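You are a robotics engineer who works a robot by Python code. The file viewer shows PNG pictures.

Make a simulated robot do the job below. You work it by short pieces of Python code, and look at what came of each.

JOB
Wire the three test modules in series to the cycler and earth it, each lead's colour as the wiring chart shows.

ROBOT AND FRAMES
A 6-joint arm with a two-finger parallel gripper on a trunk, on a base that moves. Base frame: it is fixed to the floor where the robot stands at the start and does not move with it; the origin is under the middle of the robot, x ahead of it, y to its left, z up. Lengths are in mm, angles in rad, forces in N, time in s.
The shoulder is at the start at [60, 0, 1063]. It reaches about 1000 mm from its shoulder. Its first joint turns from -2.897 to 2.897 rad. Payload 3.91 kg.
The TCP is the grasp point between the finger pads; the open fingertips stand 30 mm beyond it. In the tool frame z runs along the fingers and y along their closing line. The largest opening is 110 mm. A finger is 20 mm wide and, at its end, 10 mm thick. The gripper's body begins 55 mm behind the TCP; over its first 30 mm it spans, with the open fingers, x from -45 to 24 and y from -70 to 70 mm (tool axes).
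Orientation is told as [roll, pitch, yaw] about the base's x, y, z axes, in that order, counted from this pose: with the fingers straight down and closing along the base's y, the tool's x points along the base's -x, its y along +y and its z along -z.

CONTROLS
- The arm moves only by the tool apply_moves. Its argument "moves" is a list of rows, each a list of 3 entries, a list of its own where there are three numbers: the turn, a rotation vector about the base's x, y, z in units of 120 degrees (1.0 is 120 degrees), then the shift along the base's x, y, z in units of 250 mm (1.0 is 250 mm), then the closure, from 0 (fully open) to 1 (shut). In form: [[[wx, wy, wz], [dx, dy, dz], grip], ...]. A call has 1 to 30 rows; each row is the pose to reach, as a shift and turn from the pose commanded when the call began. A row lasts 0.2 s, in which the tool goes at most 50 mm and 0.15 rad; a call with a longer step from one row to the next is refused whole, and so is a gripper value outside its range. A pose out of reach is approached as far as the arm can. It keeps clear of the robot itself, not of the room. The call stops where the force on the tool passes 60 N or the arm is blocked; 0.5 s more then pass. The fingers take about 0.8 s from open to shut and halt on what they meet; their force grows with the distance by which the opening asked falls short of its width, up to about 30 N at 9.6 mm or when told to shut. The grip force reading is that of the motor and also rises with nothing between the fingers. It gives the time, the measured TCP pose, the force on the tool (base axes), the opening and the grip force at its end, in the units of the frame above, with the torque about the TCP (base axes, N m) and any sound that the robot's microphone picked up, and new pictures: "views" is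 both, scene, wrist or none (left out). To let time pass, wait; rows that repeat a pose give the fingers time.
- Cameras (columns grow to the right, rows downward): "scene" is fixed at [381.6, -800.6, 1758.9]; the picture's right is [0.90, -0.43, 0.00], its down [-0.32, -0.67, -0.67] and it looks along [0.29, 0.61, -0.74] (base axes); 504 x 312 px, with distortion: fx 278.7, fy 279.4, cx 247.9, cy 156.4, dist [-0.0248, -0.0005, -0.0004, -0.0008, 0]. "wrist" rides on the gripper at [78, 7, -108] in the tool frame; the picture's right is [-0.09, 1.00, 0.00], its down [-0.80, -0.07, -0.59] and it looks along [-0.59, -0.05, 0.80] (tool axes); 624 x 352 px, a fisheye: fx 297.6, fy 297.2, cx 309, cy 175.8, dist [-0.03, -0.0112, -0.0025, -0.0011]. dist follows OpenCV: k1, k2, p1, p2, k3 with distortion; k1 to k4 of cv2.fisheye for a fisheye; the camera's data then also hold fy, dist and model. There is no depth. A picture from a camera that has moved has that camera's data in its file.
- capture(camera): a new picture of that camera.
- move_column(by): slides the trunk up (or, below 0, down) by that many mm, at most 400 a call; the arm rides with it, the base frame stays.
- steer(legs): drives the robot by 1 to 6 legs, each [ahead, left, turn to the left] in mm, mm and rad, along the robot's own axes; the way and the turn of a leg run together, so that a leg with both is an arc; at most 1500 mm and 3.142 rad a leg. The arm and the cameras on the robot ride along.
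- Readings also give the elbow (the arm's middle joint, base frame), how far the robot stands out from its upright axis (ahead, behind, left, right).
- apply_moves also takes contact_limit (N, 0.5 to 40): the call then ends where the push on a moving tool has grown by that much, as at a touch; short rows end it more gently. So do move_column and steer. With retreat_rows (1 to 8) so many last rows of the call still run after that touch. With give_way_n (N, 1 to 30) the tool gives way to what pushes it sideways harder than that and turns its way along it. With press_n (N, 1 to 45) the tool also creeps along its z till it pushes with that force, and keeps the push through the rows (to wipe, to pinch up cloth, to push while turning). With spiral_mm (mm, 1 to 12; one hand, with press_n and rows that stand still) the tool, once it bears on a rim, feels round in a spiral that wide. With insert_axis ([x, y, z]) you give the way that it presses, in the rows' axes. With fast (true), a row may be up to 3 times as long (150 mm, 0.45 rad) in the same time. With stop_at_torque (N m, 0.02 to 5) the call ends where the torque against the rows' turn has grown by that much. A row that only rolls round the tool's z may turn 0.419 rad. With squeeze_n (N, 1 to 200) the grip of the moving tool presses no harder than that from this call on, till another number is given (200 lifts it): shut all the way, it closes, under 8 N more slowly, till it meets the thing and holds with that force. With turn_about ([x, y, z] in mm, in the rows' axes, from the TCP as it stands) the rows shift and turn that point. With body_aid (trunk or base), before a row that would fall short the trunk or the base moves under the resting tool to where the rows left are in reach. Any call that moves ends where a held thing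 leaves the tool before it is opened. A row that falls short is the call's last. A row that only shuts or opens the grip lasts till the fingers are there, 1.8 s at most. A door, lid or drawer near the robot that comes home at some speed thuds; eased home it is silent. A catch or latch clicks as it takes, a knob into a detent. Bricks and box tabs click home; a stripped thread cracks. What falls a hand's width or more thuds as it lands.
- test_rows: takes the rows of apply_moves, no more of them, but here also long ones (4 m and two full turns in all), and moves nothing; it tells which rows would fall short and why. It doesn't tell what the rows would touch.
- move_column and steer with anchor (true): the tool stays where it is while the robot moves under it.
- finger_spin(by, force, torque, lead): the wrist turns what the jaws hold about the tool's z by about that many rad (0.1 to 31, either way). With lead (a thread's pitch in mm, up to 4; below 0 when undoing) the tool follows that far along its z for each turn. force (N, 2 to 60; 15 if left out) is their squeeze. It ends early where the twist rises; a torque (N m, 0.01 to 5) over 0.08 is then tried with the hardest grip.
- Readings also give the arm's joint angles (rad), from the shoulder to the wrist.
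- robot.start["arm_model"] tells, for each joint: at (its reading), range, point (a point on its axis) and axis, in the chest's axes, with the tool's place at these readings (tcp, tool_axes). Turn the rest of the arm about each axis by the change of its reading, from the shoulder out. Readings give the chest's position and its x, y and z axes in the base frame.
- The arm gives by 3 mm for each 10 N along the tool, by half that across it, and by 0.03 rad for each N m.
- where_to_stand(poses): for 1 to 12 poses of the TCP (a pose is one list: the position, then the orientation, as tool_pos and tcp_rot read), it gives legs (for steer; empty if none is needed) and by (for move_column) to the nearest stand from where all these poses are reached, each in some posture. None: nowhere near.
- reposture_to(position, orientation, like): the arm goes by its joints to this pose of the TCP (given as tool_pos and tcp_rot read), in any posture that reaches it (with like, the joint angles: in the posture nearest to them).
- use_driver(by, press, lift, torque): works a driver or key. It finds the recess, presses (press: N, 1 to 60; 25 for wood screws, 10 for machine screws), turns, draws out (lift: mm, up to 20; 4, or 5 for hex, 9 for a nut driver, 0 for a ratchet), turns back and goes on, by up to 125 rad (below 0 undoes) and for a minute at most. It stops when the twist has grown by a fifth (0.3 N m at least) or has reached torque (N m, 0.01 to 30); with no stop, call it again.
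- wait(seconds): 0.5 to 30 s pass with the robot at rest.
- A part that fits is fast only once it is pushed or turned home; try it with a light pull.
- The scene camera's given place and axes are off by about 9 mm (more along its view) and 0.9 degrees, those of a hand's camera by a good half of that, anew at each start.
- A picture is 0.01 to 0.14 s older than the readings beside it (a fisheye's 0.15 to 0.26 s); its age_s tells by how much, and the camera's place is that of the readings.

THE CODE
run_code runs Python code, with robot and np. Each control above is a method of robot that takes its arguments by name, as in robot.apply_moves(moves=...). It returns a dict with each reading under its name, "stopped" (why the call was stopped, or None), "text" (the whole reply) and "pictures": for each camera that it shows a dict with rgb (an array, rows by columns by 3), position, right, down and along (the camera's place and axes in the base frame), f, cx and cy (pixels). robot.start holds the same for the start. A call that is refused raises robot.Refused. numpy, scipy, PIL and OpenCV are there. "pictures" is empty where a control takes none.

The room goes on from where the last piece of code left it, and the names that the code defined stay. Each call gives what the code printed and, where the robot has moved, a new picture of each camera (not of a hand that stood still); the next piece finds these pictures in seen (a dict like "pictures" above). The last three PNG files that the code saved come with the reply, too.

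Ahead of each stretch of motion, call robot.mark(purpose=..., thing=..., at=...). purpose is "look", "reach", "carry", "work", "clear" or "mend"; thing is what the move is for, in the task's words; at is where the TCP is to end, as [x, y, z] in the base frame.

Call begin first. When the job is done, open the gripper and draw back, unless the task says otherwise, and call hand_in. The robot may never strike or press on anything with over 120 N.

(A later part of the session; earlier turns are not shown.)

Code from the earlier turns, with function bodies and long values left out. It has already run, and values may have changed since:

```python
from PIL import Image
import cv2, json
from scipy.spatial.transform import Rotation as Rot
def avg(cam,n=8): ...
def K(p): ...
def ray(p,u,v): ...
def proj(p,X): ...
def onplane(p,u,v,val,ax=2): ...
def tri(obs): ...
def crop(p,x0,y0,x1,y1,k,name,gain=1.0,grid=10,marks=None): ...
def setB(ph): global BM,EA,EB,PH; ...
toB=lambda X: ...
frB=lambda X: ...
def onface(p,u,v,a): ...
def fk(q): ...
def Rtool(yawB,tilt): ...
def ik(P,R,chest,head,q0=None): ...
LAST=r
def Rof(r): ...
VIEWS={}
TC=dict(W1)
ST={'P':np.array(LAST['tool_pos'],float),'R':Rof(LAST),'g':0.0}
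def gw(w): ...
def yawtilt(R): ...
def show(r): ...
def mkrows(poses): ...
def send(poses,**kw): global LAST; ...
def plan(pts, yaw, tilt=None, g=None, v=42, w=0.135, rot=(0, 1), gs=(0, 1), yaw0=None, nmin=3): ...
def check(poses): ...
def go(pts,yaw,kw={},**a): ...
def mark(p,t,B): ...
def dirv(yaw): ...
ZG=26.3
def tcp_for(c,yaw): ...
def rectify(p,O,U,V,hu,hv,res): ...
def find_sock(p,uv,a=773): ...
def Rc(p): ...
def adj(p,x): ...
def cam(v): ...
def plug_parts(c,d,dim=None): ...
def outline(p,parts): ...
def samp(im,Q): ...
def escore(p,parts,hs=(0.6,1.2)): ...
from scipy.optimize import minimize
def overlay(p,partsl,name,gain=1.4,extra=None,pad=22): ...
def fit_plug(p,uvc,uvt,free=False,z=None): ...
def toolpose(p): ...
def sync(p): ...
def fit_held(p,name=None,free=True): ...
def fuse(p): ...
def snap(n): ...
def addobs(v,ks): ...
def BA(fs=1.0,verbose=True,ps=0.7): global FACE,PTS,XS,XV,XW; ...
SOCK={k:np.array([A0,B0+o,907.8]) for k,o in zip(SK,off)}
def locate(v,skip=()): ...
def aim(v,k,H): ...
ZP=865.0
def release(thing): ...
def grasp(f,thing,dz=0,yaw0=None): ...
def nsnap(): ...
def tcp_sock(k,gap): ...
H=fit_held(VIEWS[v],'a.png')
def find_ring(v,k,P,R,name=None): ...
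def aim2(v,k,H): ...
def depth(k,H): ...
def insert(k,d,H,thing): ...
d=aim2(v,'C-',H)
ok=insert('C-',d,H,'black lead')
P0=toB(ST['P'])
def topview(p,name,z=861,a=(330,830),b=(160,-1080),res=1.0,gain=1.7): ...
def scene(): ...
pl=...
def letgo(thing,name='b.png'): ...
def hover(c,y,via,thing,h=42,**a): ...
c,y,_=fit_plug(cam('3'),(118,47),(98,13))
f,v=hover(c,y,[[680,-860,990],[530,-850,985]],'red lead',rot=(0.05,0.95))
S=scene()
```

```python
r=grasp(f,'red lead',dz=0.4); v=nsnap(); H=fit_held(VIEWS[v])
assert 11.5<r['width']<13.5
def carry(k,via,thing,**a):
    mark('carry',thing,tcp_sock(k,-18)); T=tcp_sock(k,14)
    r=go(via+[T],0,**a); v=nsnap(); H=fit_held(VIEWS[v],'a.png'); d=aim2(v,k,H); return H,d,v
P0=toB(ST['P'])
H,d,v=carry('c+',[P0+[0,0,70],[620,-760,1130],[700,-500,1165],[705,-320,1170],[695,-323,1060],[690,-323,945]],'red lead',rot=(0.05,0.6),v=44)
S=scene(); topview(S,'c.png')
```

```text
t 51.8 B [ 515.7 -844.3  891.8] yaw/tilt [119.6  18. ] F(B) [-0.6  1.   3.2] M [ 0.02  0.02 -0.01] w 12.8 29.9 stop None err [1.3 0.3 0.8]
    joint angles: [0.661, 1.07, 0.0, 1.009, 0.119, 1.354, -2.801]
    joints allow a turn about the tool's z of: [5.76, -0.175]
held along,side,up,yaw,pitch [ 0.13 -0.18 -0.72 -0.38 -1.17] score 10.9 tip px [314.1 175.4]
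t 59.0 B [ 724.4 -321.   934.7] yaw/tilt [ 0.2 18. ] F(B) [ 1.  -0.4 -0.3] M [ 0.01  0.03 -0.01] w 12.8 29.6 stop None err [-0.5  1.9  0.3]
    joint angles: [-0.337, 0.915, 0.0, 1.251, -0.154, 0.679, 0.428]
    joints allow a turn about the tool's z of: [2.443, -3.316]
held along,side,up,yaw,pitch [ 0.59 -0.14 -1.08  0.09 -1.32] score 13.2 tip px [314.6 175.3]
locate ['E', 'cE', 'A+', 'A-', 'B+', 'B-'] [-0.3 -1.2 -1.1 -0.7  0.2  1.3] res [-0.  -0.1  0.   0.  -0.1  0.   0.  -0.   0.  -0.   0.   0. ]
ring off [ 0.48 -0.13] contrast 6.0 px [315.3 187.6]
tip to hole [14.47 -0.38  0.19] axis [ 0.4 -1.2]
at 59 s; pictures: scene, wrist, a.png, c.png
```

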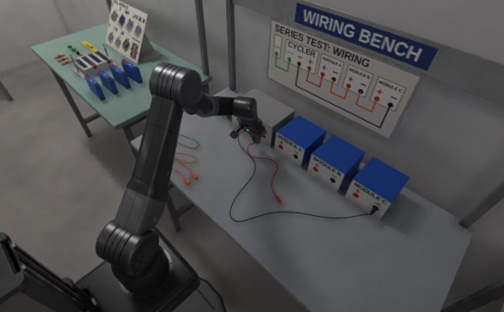

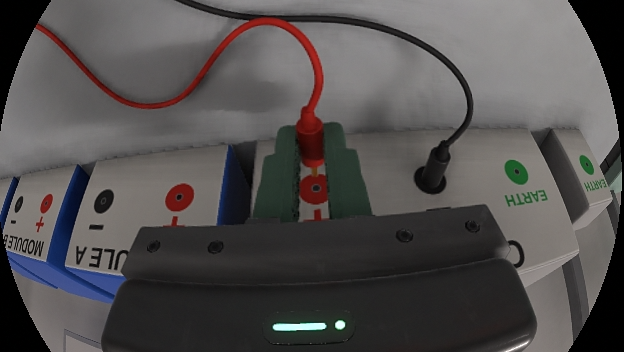

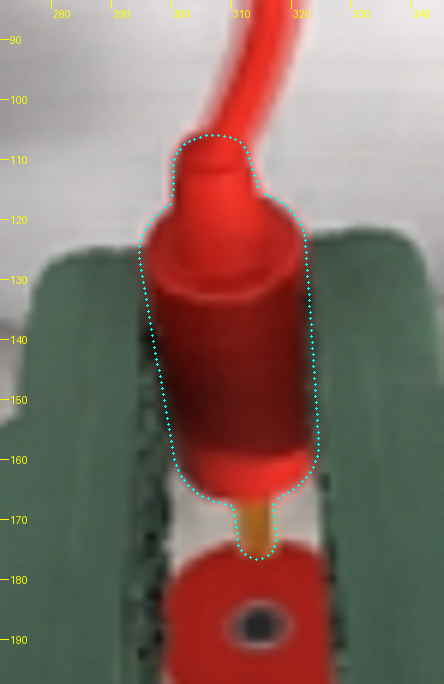

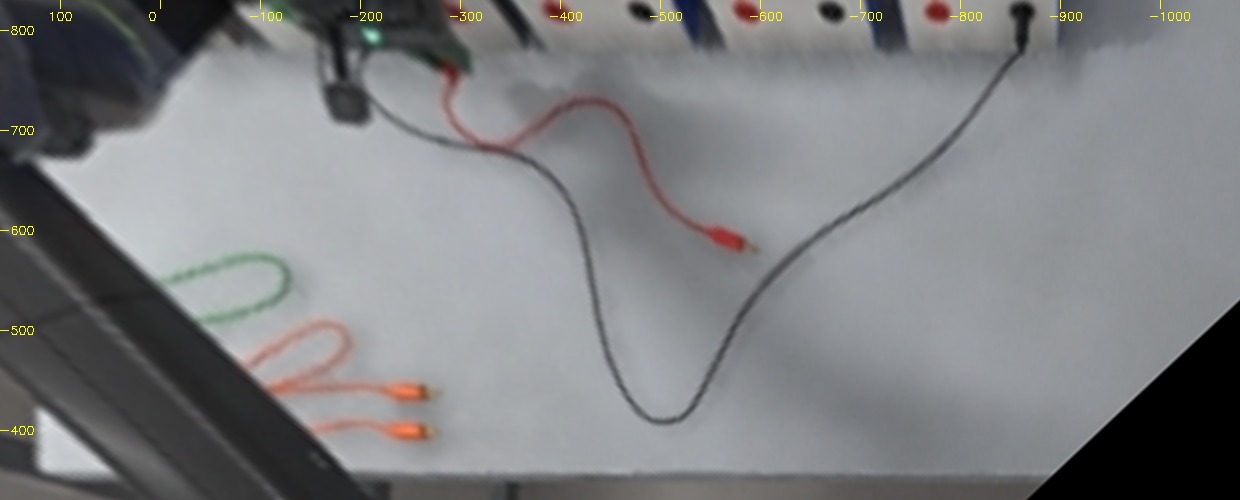

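```python
def insert(k,d,H,thing):
    mark('work',thing,tcp_sock(k,-18))
    P0=toB(ST['P']); lat=np.array([0,d[1],d[2]-0.3]);Q=P0+lat+[d[0],0,0];row=lambda s:(frB(Q+[s,0,0]),ST['R'],1.0)
    ps=[(frB(P0+lat*fl+[(d[0]-3)*fa,0,0]),ST['R'],1.0) for fl,fa in [(.5,.3),(1,.7),(1,1)]]+[row(s) for s in (-1,1,3,5,7)]
    r=send(ps,contact_limit=7)
    dp,v=depth(k,H)
    if r['stopped'] or dp<2.3: print('NOT IN');return False
    r=send([row(s) for s in (9.5,12,14.5,17,19,20.5,21.7,22.6)],contact_limit=18)
    dp,v=depth(k,H)
    if r['stopped'] or 'snap' not in r['text']: print('NO SNAP');return False
    return pull(k,H,dp)
def pull(k,H,dp):
    back=(-toB(LAST['ft_force'])[0]+4)/2.65; P0=toB(ST['P'])
    r=send([(frB(P0-[back*s,0,0]),ST['R'],1.0) for s in (.4,.8,1)])
    dp2,v=depth(k,H)
    return dp2>dp-0.7 and toB(r['ft_force'])[0]>2
ok=insert('c+',d,H,'red lead');print(ok)
S=scene(); topview(S,'c.png',z=865,a=(480,800),b=(-300,-750),res=.5)
```

```text
t 61.1 B [ 744.6 -321.2  934.5] yaw/tilt [ 0.3 17.8] F(B) [-3.8  2.1  0.3] M [0.06 0.16 0.13] w 12.7 30.6 stop None err [-1.2  1.3  0.4]
    joint angles: [-0.325, 0.951, 0.0, 1.169, -0.134, 0.726, 0.396]
    joints allow a turn about the tool's z of: [2.618, -3.316]
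locate ['E', 'cE', 'A+', 'A-', 'B+'] [-1.5 -1.8 -0.4  0.2  0.2  0.6] res [-0.  -0.1  0.   0.1 -0.1  0.   0.1 -0.   0.  -0. ]
  depth 4.6 side [-0.1  0.1]
t 63.0 B [ 757.2 -320.2  934. ] yaw/tilt [ 0.5 17.2] F(B) [-16.2   5.1   0.3] M [0.11 0.27 0.05] w 12.7 30.0 stop None err [-4.2  2.3 -0.1]
    joint angles: [-0.316, 0.979, 0.0, 1.107, -0.12, 0.768, 0.375]
    joints allow a turn about the tool's z of: [2.618, -3.316]
    heard: snap
locate ['E', 'cE', 'A+', 'A-', 'B+'] [ 0.2 -1.9  0.6 -0.4 -0.1 -1. ] res [-0.  -0.1  0.   0.1 -0.1  0.   0.  -0.  -0.   0. ]
  depth 17.4 side [-0.   0.2]
t 63.8 B [ 756.8 -320.3  933.6] yaw/tilt [ 0.4 18.2] F(B) [1.4 4.6 0.3] M [0.07 0.03 0.08] w 12.7 30.0 stop None err [ 3.1  2.3 -0.5]
    joint angles: [-0.318, 0.969, 0.0, 1.129, -0.129, 0.742, 0.384]
    joints allow a turn about the tool's z of: [2.618, -3.316]
locate ['E', 'cE', 'A+', 'A-', 'B+'] [-0.1 -2.4 -0.3 -1.1  0.   1.2] res [-0.  -0.1  0.   0.1 -0.1  0.   0.1 -0.   0.   0. ]
  depth 17.4 side [-0.1 -0. ]
False
at 64 s; pictures: scene, wrist, c.png
```

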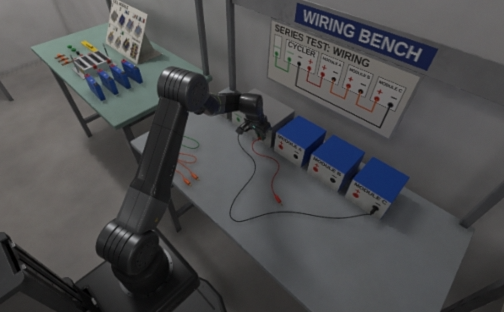

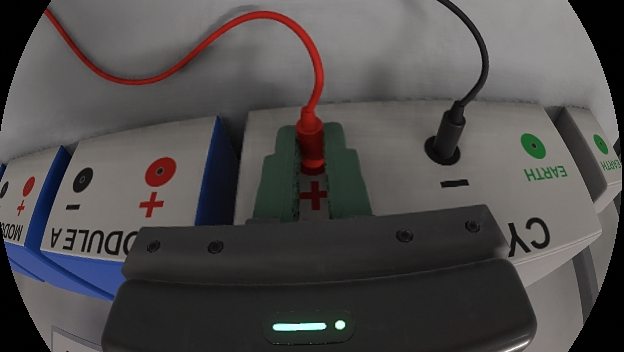

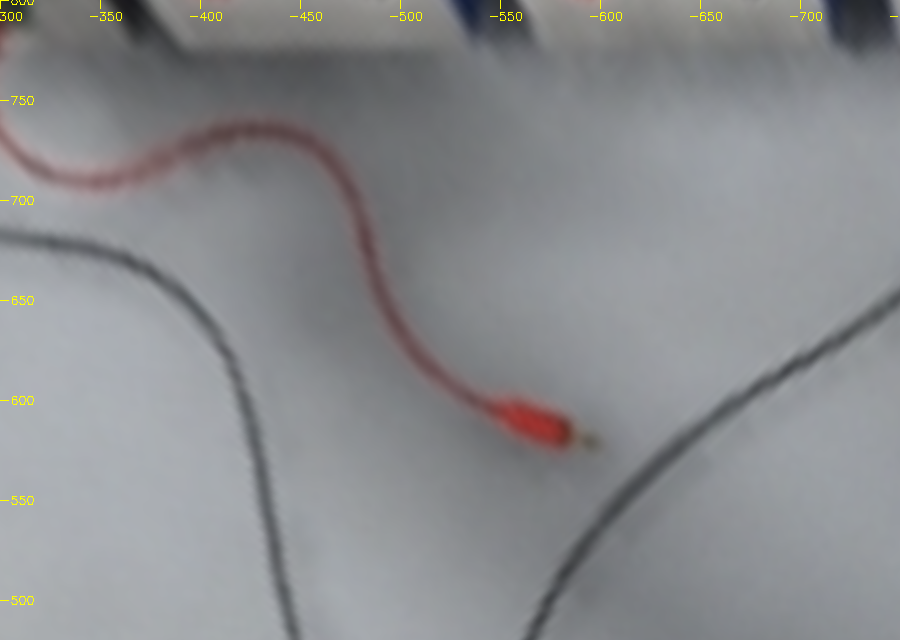

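```python
r=send([(ST['P']-1.1*EA,ST['R'],1.0)]); dp,_=depth('c+',H); assert dp>16.7
def pull(k,H,dp):
    back=(-toB(LAST['ft_force'])[0]+4.3)/2.4; P0=toB(ST['P'])
    r=send([(frB(P0-[back*s,0,0]),ST['R'],1.0) for s in (.4,.8,1)])
    dp2,v=depth(k,H)
    return dp2>dp-0.7
letgo('red lead')
f,v=hover(np.array([588,-568,ZP]),-108,[[700,-340,990],[600,-550,985]],'red lead',rot=(0.05,0.95))
```

```text
t 64.0 B [ 756.7 -320.3  933.6] yaw/tilt [ 0.2 18.3] F(B) [ 4.4  2.  -0.7] M [ 0.05 -0.04  0.05] w 12.7 29.9 stop None err [ 4.1  2.3 -0.5]
    joint angles: [-0.319, 0.967, 0.0, 1.133, -0.131, 0.738, 0.387]
    joints allow a turn about the tool's z of: [2.618, -3.316]
locate ['cE', 'A+', 'A-', 'B+'] [-0.1 -2.4 -0.4 -0.1  0.   2.5] res [ 0.  -0.  -0.1 -0.   0.1 -0.   0.1  0. ]
  depth 17.4 side [-0.2 -0.1]
t 66.5 B [ 740.8 -321.9  966.1] yaw/tilt [-0.2 18.1] F(B) [ 0.2 -0.8 -0.4] M [ 0.02 -0.02  0.04] w 28.5 0.0 stop None err [ 2.1  0.6 -0. ]
    joint angles: [-0.326, 0.895, 0.0, 1.176, -0.136, 0.771, 0.403]
    joints allow a turn about the tool's z of: [2.618, -3.316]
t 70.3 B [ 592.9 -560.6  933. ] yaw/tilt [-107.8   17.8] F(B) [-0.4 -0.2 -0.1] M [-0.01  0.01  0.03] w 28.5 0.1 stop None err [ 2.1 -1.3  1. ]
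    joint angles: [-0.03, 0.817, 0.0, 1.504, -0.363, 0.958, 2.131]
    joints allow a turn about the tool's z of: [0.873, -5.061]
sync [ 592.1 -560.8  932.9] [-107.75   17.89] d [ 1.2 -1.5  0.9] read [0.9 0.2 0.1]
plug [ 586.17 -571.48 -107.99] score 13.0
at 70 s; pictures: scene, wrist, b.png, a.png
```

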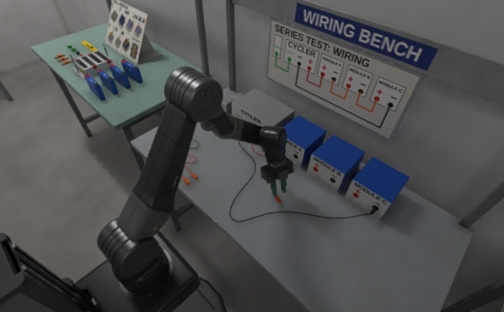

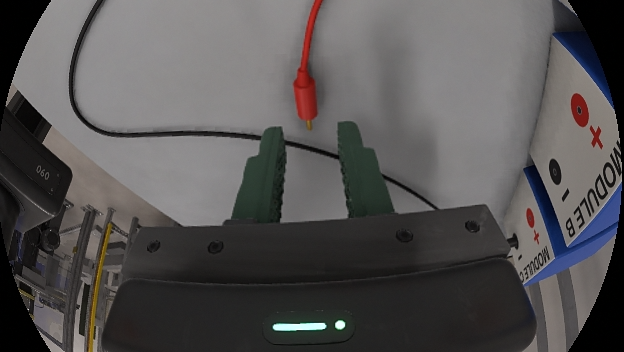

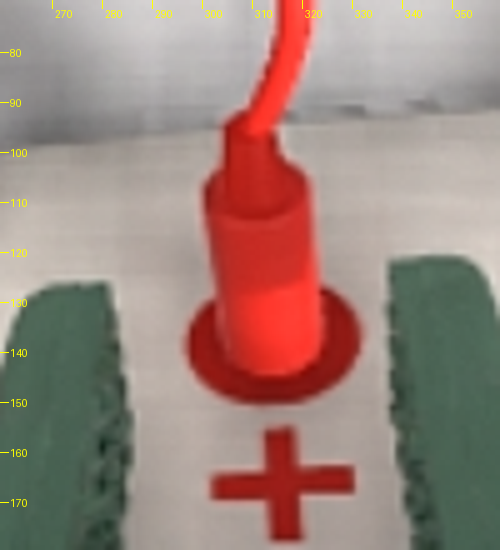

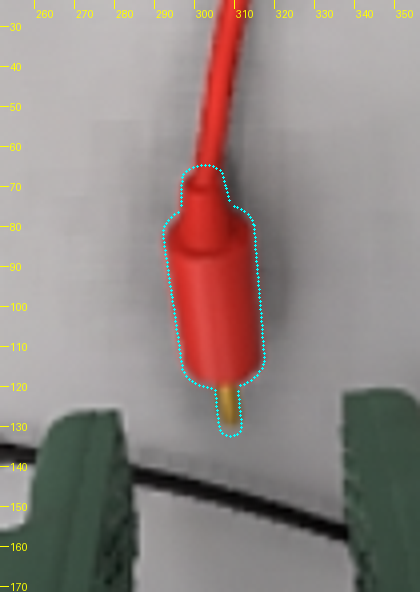

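```python
p=cam(v); fp=fit_plug(p,*proj(p,frB([f[0],f[0]+32*dirv(f[1])])),'pose')
r=grasp(f,'red lead',dz=0.6); v=nsnap(); H=fit_held(VIEWS[v])
assert 11.5<r['width']<13.5
P0=toB(ST['P'])
H,d,v=carry('A+',[P0+[0,0,55],[570,-440,950],[660,-423,938]],'red lead',rot=(0.08,0.75))
S=scene(); topview(S,'c.png')
```

```text
plug [ 584.37 -575.92 -107.63  859.25   -2.4 ] score 14.9
t 72.3 B [ 588.6 -560.5  891.8] yaw/tilt [-107.7   18. ] F(B) [0.5 0.5 4.7] M [-0.06  0.   -0.02] w 12.7 30.1 stop None err [-0.3  2.4  0.6]
    joint angles: [-0.028, 0.887, 0.0, 1.529, -0.394, 0.867, 2.176]
    joints allow a turn about the tool's z of: [0.698, -5.061]
held along,side,up,yaw,pitch [ 2.38 -0.19 -1.01 -0.71 -3.75] score 9.8 tip px [313.9 175.2]
t 76.5 B [ 724.8 -420.2  932.9] yaw/tilt [-0.1 17.9] F(B) [-1.   1.1  0.2] M [ 0.   -0.02  0.02] w 12.7 30.0 stop None err [-0.1  2.7 -1.5]
    joint angles: [-0.173, 0.892, 0.0, 1.285, -0.084, 0.654, 0.222]
    joints allow a turn about the tool's z of: [2.793, -3.142]
held along,side,up,yaw,pitch [ 2.74 -0.13 -1.27 -0.47 -3.97] score 12.6 tip px [314.2 175. ]
locate ['cE', 'A-', 'B+', 'B-', 'C+'] [-2.3 -0.7  0.1  1.5  0.1  1.1] res [ 0.1  0.  -0.  -0.  -0.1 -0.   0.1 -0.   0.   0. ]
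ring off [ 0.02 -0.18] contrast 11.2 px [314.6 189.2]
tip to hole [13.47 -0.73  2.33] axis [-0.5 -4. ]
at 77 s; pictures: scene, wrist, a.png, c.png
```

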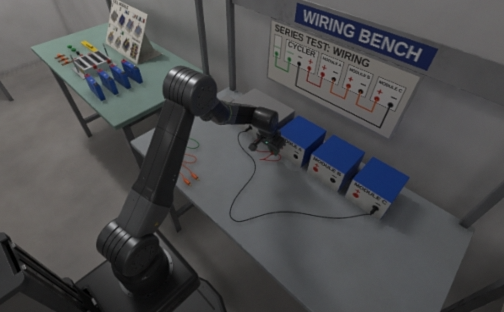

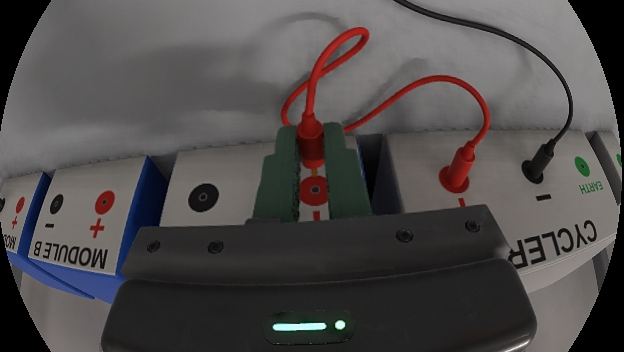

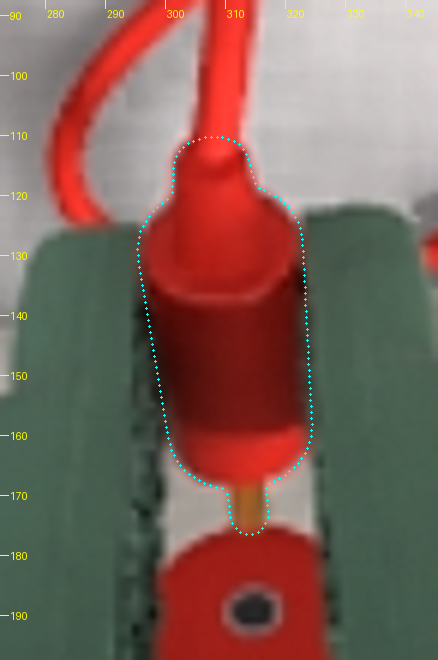

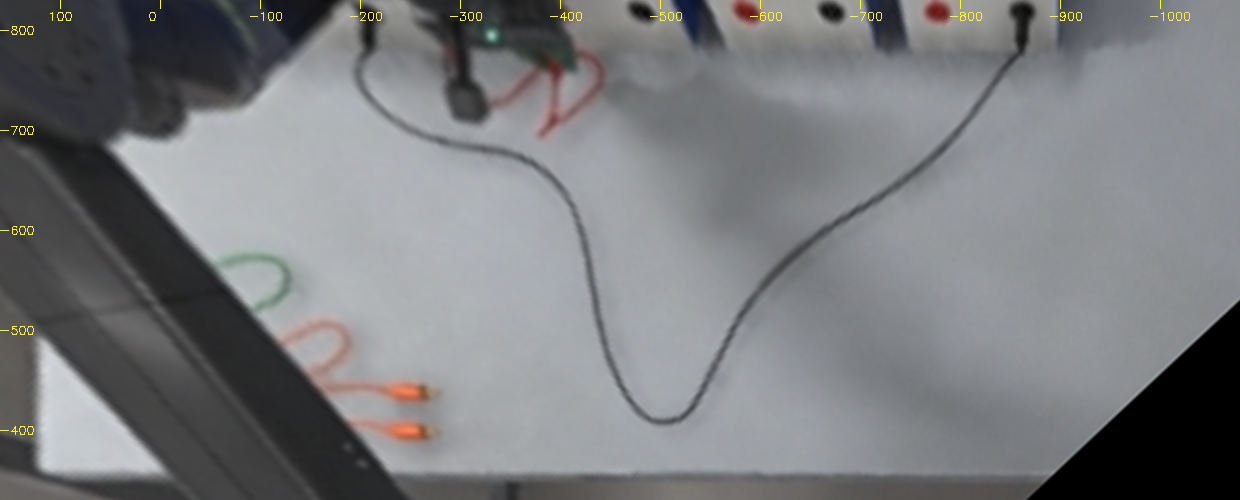

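```python
def insert(k,d,H,thing):
    mark('work',thing,tcp_sock(k,-18))
    ax=toB(ST['R']@H[1]); dp_=np.radians(-1.1)-ax[2]
    if abs(dp_)<np.radians(1): dp_=0
    Ra=ST['R']; Rn=lambda s:Rot.from_rotvec(-EB*dp_*s).as_matrix()@Ra
    d=d-toB(Rn(1)@H[2]-Ra@H[2])
    P0=toB(ST['P']); lat=np.array([0,d[1],d[2]-0.3]);Q=P0+lat+[d[0],0,0];row=lambda s:(frB(Q+[s,0,0]),Rn(1),1.0)
    ps=[(frB(P0+lat*fl+[(d[0]-3)*fa,0,0]),Rn(fl),1.0) for fl,fa in [(.5,.3),(1,.7),(1,1)]]+[row(s) for s in (-1,1,3,5,7)]
    r=send(ps,contact_limit=7)
    dp,v=depth(k,H)
    if r['stopped'] or dp<2.3: print('NOT IN');return False
    r=send([row(s) for s in (9.5,12,14.5,17,19,20.5,21.6,22.4)],contact_limit=18)
    dp,v=depth(k,H)
    if r['stopped'] or 'snap' not in r['text']: print('NO SNAP');return False
    return pull(k,H,dp)
ok=insert('A+',d,H,'red lead');print(ok)
S=scene(); topview(S,'c.png',z=862,a=(350,620),b=(130,-350),res=.5)
```

```text
t 78.4 B [ 744.6 -421.5  933.2] yaw/tilt [ 0.2 20.7] F(B) [-5.1  2.6  1.4] M [0.05 0.04 0.1 ] w 12.7 30.3 stop None err [ 2.2  1.  -0.5]
    joint angles: [-0.168, 0.913, 0.0, 1.257, -0.093, 0.616, 0.222]
    joints allow a turn about the tool's z of: [2.793, -3.142]
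locate ['cE', 'A-', 'B+', 'B-'] [-2.9 -1.6  0.4 -0.4  0.1 -0.8] res [ 0.  -0.  -0.  -0.  -0.1 -0.  -0.   0. ]
  depth 5.8 side [0.  0.2]
t 80.2 B [ 755.  -421.3  934.9] yaw/tilt [ 0.1 20.3] F(B) [-15.4   2.9   3.6] M [0.09 0.13 0.07] w 12.6 29.9 stop None err [-2.8  1.1  1.2]
    joint angles: [-0.164, 0.937, 0.0, 1.203, -0.086, 0.654, 0.211]
    joints allow a turn about the tool's z of: [2.793, -3.142]
    heard: snap
locate ['cE', 'A-', 'B+', 'B-'] [-0.9 -1.4 -0.7 -0.3  0.2  0.5] res [ 0.  -0.  -0.  -0.  -0.1  0.   0.1  0. ]
  depth 18.2 side [0.1 0.4]
t 80.9 B [ 754.8 -421.3  934.5] yaw/tilt [ 0.2 20.9] F(B) [ 3.1  3.7 -1. ] M [ 0.07 -0.06  0.13] w 12.6 29.7 stop None err [5.2 1.1 0.8]
    joint angles: [-0.164, 0.929, 0.0, 1.22, -0.089, 0.632, 0.215]
    joints allow a turn about the tool's z of: [2.793, -3.142]
locate ['cE', 'A-', 'B+', 'B-'] [-0.7 -1.1 -0.1 -0.4  0.1  0.2] res [ 0.  -0.  -0.  -0.  -0.1  0.   0.1  0. ]
  depth 18.2 side [0.1 0.2]
True
at 81 s; pictures: scene, wrist, c.png
```

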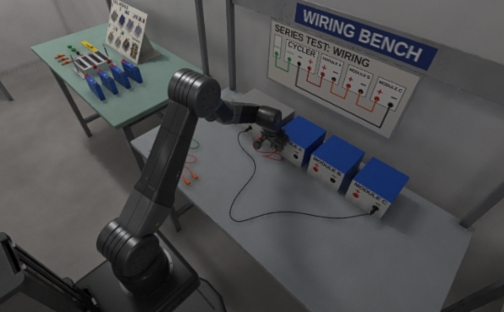

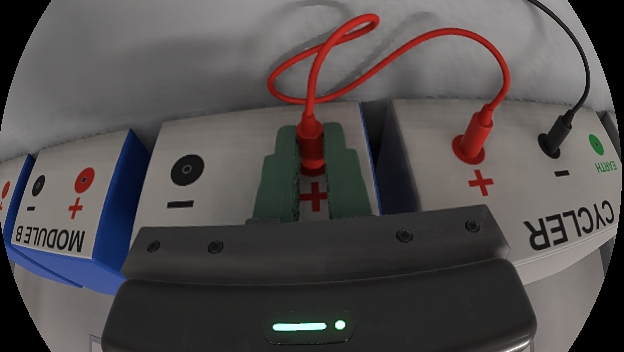

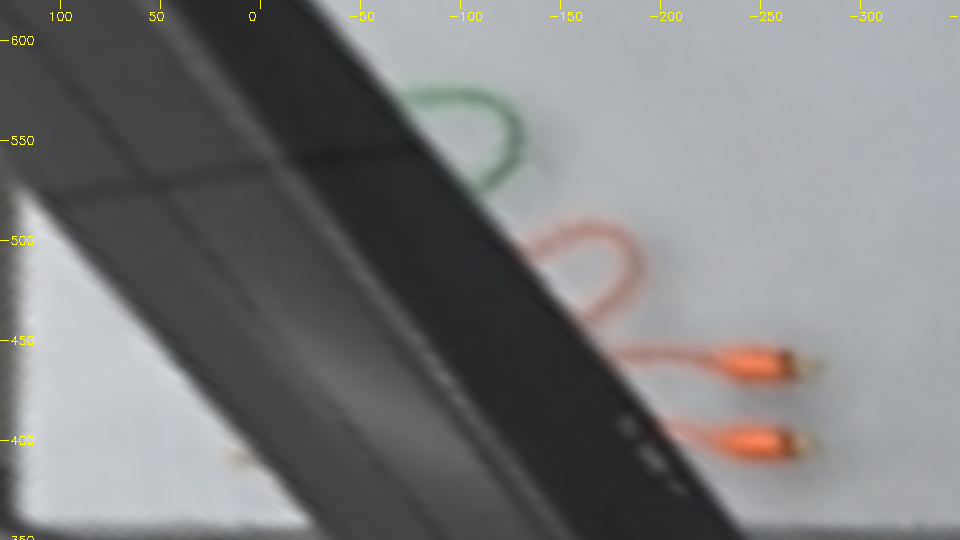

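```python
c,y,_=fit_plug(cam('1'),(258,192),(240.5,192.6))
letgo('red lead')
f,v=hover(c,y,[[690,-415,990],[470,-265,990]],'orange lead',rot=(0.05,0.95))
```

```text
plug [ 435.15 -251.11  -89.98] score 16.1
t 83.0 B [ 736.8 -422.   964.6] yaw/tilt [ 0.3 20.9] F(B) [-0.1  0.3 -0.1] M [0.   0.01 0.  ] w 28.7 0.1 stop None err [ 1.2  0.4 -1.1]
    joint angles: [-0.168, 0.852, 0.0, 1.271, -0.087, 0.66, 0.213]
    joints allow a turn about the tool's z of: [2.793, -3.142]
t 86.6 B [ 436.8 -241.3  930.8] yaw/tilt [-89.9  18.2] F(B) [0.3 0.1 0.8] M [0. 0. 0.] w 28.7 0.0 stop None err [ 1.7  0.7 -1.2]
    joint angles: [-0.81, 0.693, 0.0, 1.766, -0.274, 0.932, 2.557]
    joints allow a turn about the tool's z of: [0.349, -5.585]
sync [ 435.8 -241.6  931.5] [-89.84  18.24] d [ 0.6  0.4 -0.5] read [ 1.1  0.3 -0.7]
plug [ 434.16 -253.29  -90.8 ] score 13.2
at 87 s; pictures: scene, wrist, b.png, a.png
```

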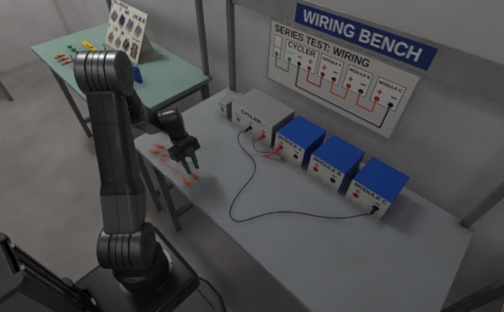

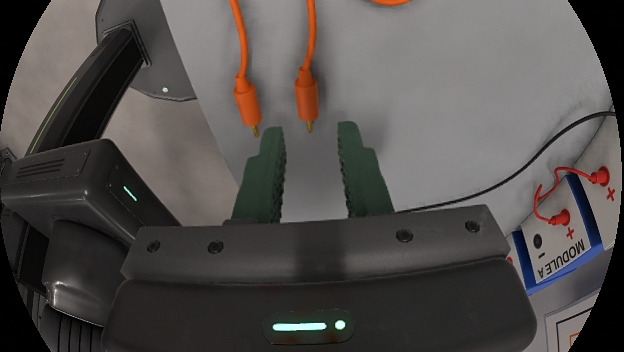

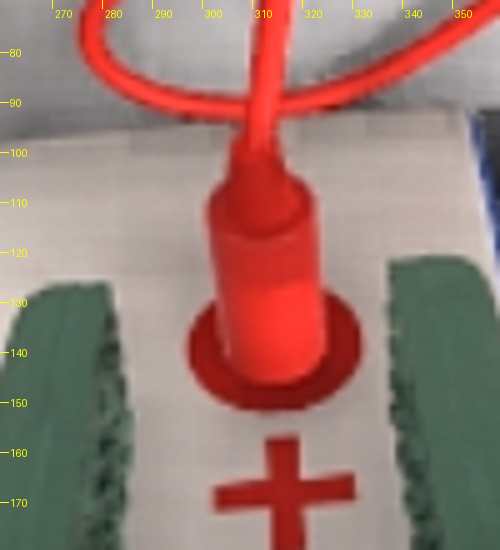

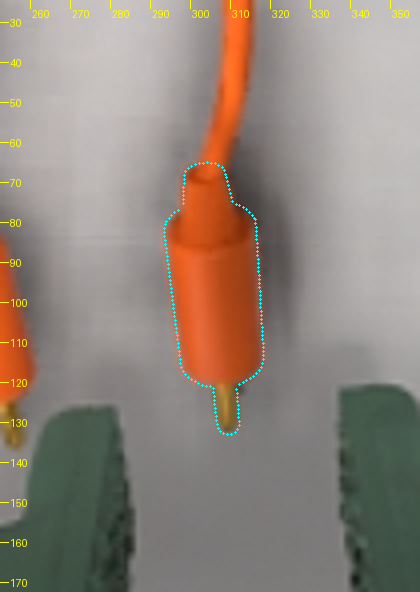

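```python
r=grasp(f,'orange lead',dz=0.8); v=nsnap(); H=fit_held(VIEWS[v])
assert 11.5<r['width']<13.5
P0=toB(ST['P']); mark('carry','orange lead',tcp_sock('C+',-18))
r=go([P0+[0,-5,40],[465,-430,940],[545,-570,1010]],-48,rot=(0.1,1))
S=scene(); topview(S,'c.png'); v=nsnap(); crop(VIEWS[v],0,0,624,240,2,'b.png',1.4,grid=50)
```

```text
t 88.7 B [ 434.6 -244.6  892.4] yaw/tilt [-90.8  18.3] F(B) [-0.4 -0.4  2.2] M [-0.03  0.   -0.02] w 12.5 29.9 stop None err [ 0.3 -0.2  1. ]
    joint angles: [-0.806, 0.775, 0.0, 1.785, -0.297, 0.834, 2.608]
    joints allow a turn about the tool's z of: [0.349, -5.585]
held along,side,up,yaw,pitch [ 0.51 -0.07 -0.71  0.64 -1.87] score 10.7 tip px [315.2 175.2]
t 91.8 B [ 546.3 -569.3 1011.7] yaw/tilt [-48.   18.2] F(B) [-0.1  0.1  0.3] M [-0.04 -0.03  0.03] w 12.5 30.2 stop None err [1.3 0.7 1.7]
    joint angles: [0.017, 0.51, 0.0, 1.78, -0.377, 0.665, 1.086]
    joints allow a turn about the tool's z of: [1.92, -4.014]
at 92 s; pictures: scene, wrist, c.png, b.png
```

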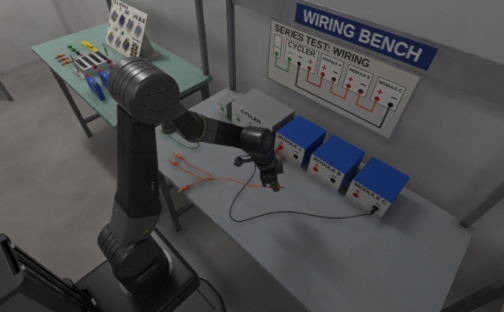

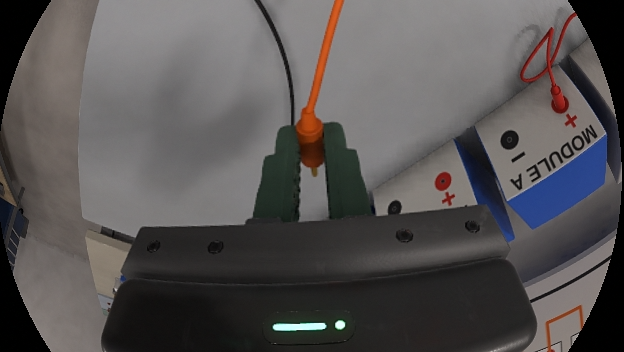

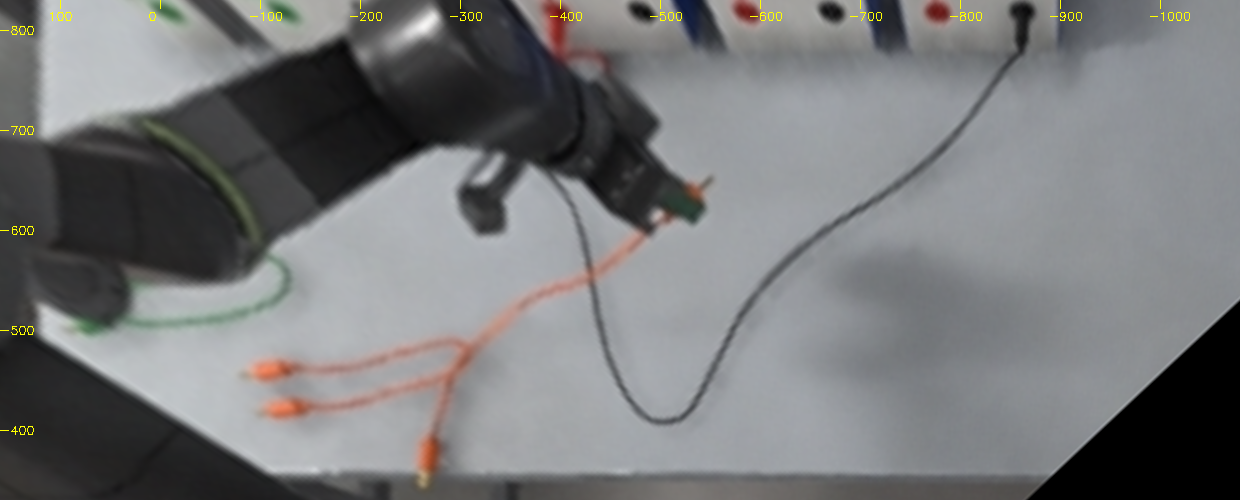

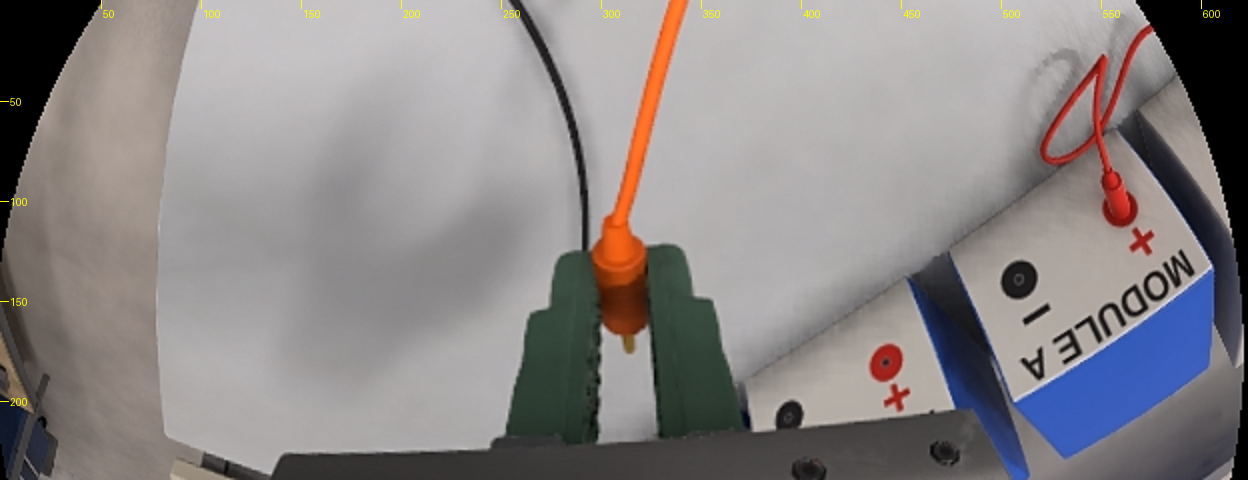

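```python
S=adj(avg('scene',10),XS); crop(S,160,145,260,205,13,'a.png',1.9)
topview(S,'c.png',z=864,a=(320,600),b=(-50,-450),res=.4)
```

```text
at 92 s; pictures: a.png, c.png
```

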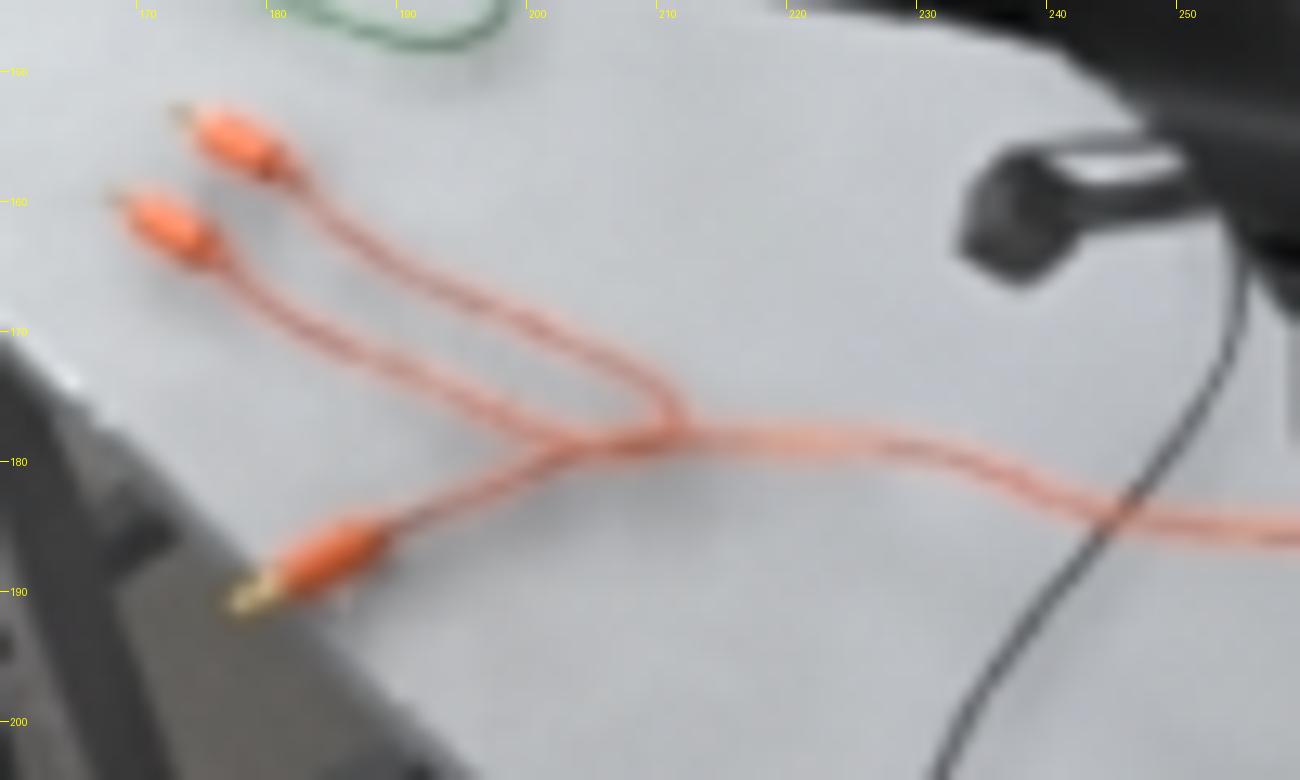

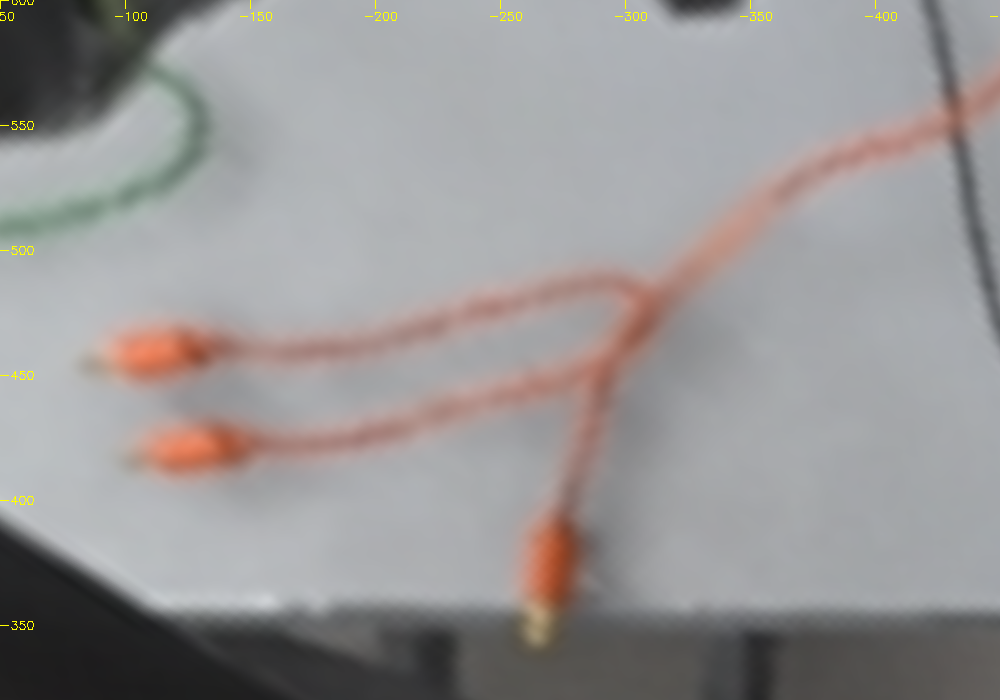

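```python
mark('mend','orange lead',[525,-280,1345])
r=go([[560,-510,1125],[540,-370,1225],[525,-280,1265],[525,-280,1345]],-40,v=28)
S=scene(); crop(S,140,50,300,220,6,'a.png',1.9)
```

```text
t 96.2 B [ 526.7 -278.9 1346.2] yaw/tilt [-39.9  18.3] F(B) [-0.5  0.2 -0.3] M [-0.   -0.01  0.02] w 12.5 29.6 stop None err [1.7 1.1 1.2]
    joint angles: [-0.644, 0.309, 0.0, 1.03, -0.311, 1.716, 1.271]
    joints allow a turn about the tool's z of: [1.745, -4.189]
at 96 s; pictures: scene, wrist, a.png
```

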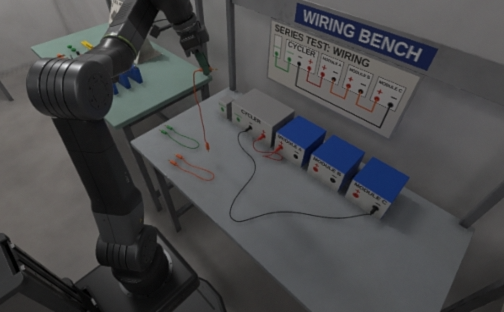

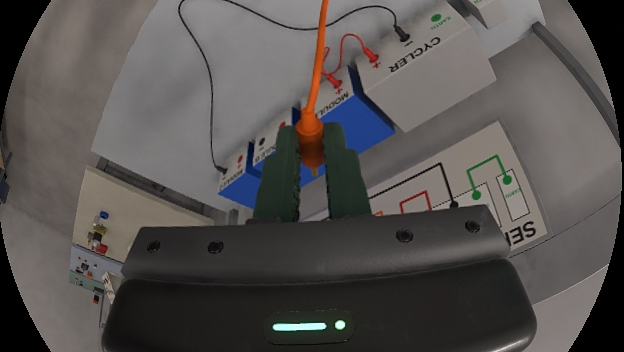

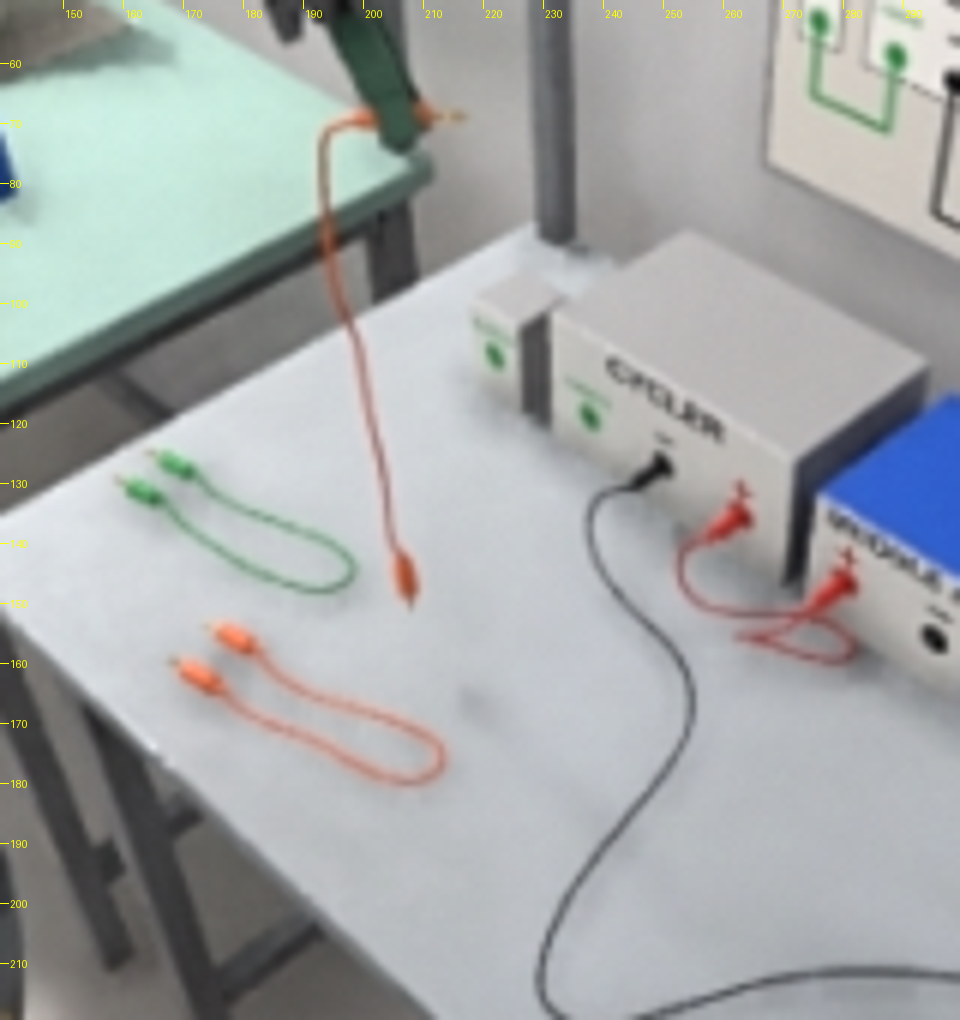

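```python
H,d,v=carry('C+',[[590,-420,1338],[625,-510,1280],[680,-690,1215],[700,-788,1135],[692,-783,1030],[690,-783,945]],'orange lead',rot=(0.0,0.5),v=34)
S=scene(); topview(S,'c.png')
```

```text
t 102.8 B [ 724.8 -782.7  933.4] yaw/tilt [-0.1 17.9] F(B) [ 0.4 -0.4  0. ] M [-0.   -0.06  0.  ] w 12.5 29.8 stop None err [-0.1  0.2 -1. ]
    joint angles: [0.415, 1.052, 0.0, 0.897, 0.159, 0.908, -0.503]
    joints allow a turn about the tool's z of: [3.491, -2.443]
held along,side,up,yaw,pitch [ 0.82  0.02 -1.09 -0.3  -1.77] score 12.1 tip px [314.5 175.1]
locate ['A-', 'B+', 'B-'] [ 0.1 -1.8 -0.2  0.3  0.   0.1] res [ 0.1  0.  -0.  -0.  -0.   0. ]
ring off [ 0.29 -0.03] contrast 9.1 px [319.8 188.2]
tip to hole [14.19  2.49  1.17] axis [-0.4 -1.9]
at 103 s; pictures: scene, wrist, a.png, c.png
```

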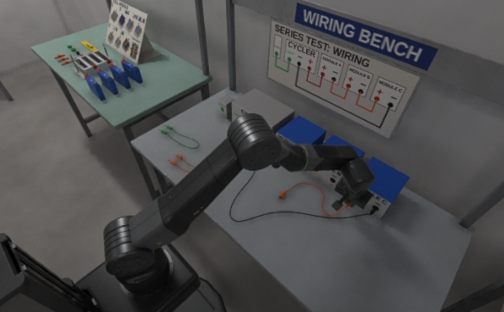

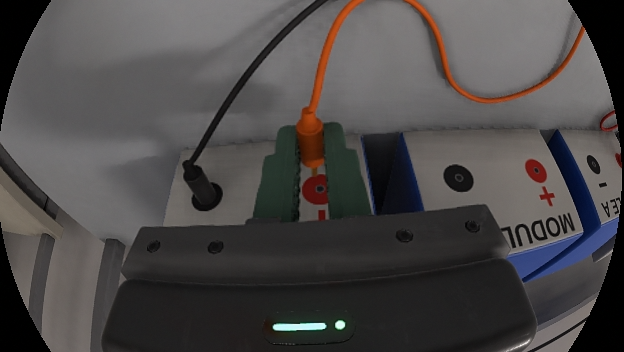

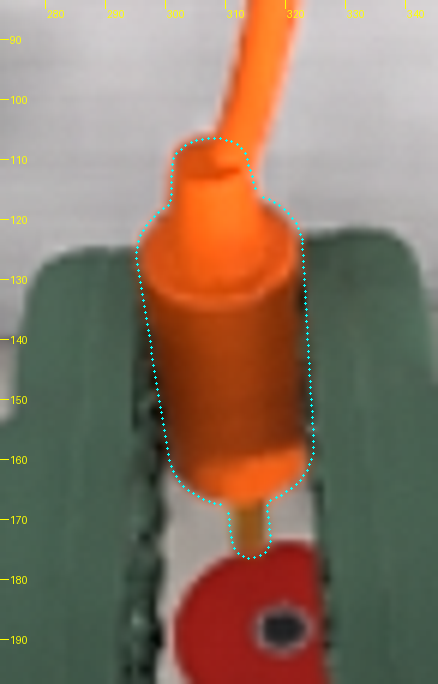

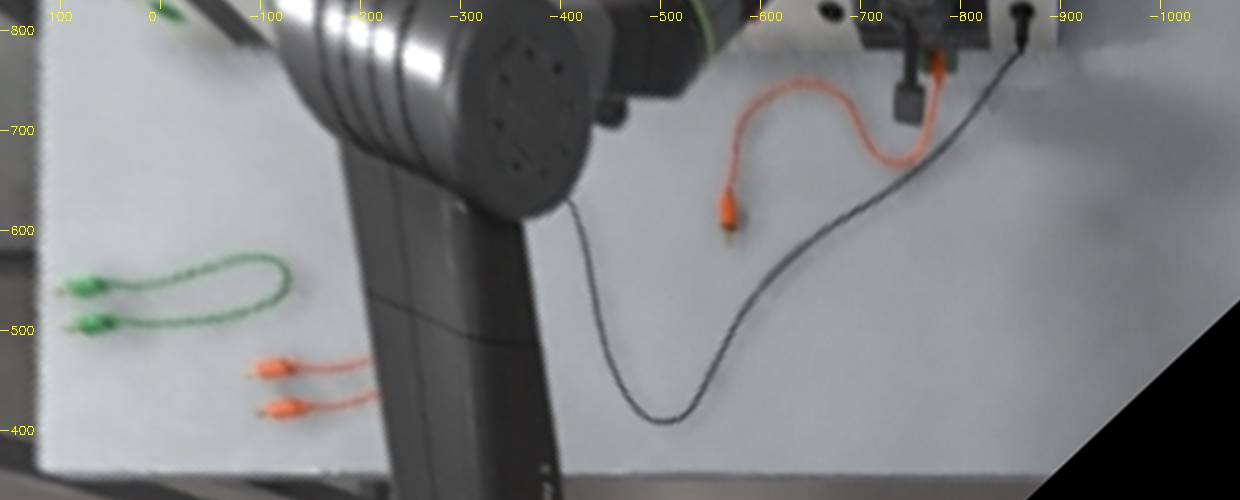

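```python
ok=insert('C+',d,H,'orange lead');print(ok)
S=scene(); topview(S,'c.png',z=865,a=(520,800),b=(-450,-850),res=.5)
f=fit_plug(S,*proj(S,frB([[618,-568,ZP],[586,-570,ZP]]))); overlay(S,[f[2]],'a.png',pad=10)
for y in (-170,-175,-180,-185,175,170):
    for t in (18,0):
        R=Rtool(y,t);print(y,t,ik(frB(f[0])-ZG*R[:,2],R,np.array(LAST['chest position']),0.358,[.2,1,0,1,0,1.3,-np.sign(y)*2.9])[0])
```

```text
t 104.9 B [ 746.3 -779.8  935.7] yaw/tilt [-0.2 17.8] F(B) [-2.7 -1.7  1. ] M [-0.05  0.07 -0.04] w 12.5 29.8 stop None err [0.6 2.5 1.1]
    joint angles: [0.398, 1.091, 0.0, 0.813, 0.145, 0.953, -0.471]
    joints allow a turn about the tool's z of: [3.491, -2.443]
locate ['A-', 'B+', 'B-'] [-0.8 -1.7 -0.8  0.1  0.2  0.9] res [ 0.1 -0.  -0.  -0.  -0.1 -0. ]
  depth 6.0 side [-0.4 -0.2]
t 106.7 B [ 755.5 -781.8  935.5] yaw/tilt [-0.2 17.1] F(B) [-18.    1.7   2.5] M [-0.03  0.28  0.03] w 12.5 30.2 stop None err [-5.6  0.6  0.9]
    joint angles: [0.391, 1.122, 0.0, 0.75, 0.134, 0.997, -0.456]
    joints allow a turn about the tool's z of: [3.491, -2.443]
    heard: snap
locate ['A-', 'B+', 'B-'] [ 0.2 -0.5 -0.4 -1.   0.   0.5] res [ 0. -0. -0. -0.  0.  0.]
  depth 17.2 side [-0.3 -0. ]
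t 107.6 B [ 755.1 -781.6  935. ] yaw/tilt [-0.2 18. ] F(B) [ 4.1 -3.  -1.7] M [-0.06 -0.04 -0.08] w 12.5 30.4 stop None err [3.3 0.7 0.4]
    joint angles: [0.394, 1.107, 0.0, 0.782, 0.141, 0.963, -0.463]
    joints allow a turn about the tool's z of: [3.491, -2.443]
locate ['A-', 'B+', 'B-'] [ 0.3 -1.2  0.1  0.6 -0.  -0.1] res [ 0.1  0.  -0.  -0.  -0.  -0. ]
  depth 17.2 side [-0.3 -0.2]
True
plug [ 613.72 -569.6  -175.8 ] score 11.4
-170 18 [ 0.056  1.013  0.     1.188 -0.078  1.247  2.937]
-170 0 [ 0.088  0.885 -0.     1.417 -0.001  0.839  2.87 ]
-175 18 [ 0.066  1.015 -0.     1.177 -0.053  1.26   3.002]
-175 0 [ 0.088  0.885 -0.     1.417 -0.001  0.839  2.957]
-180 18 [ 0.076  1.017  0.     1.167 -0.029  1.27   3.068]
-180 0 [ 0.088  0.885  0.     1.417 -0.001  0.839  3.044]
-185 18 [ 0.086  1.018 -0.     1.16  -0.004  1.277  3.134]
-185 0 [ 0.088  0.885 -0.     1.417 -0.001  0.839  3.132]
175 18 [ 0.086  1.018  0.     1.16  -0.004  1.277 -3.149]
175 0 [ 0.088  0.885  0.     1.417 -0.001  0.839 -3.152]
170 18 [ 0.097  1.019 -0.     1.154  0.021  1.282 -3.083]
170 0 [ 0.088  0.885  0.     1.417 -0.001  0.839 -3.064]
at 108 s; pictures: scene, wrist, c.png, a.png
```

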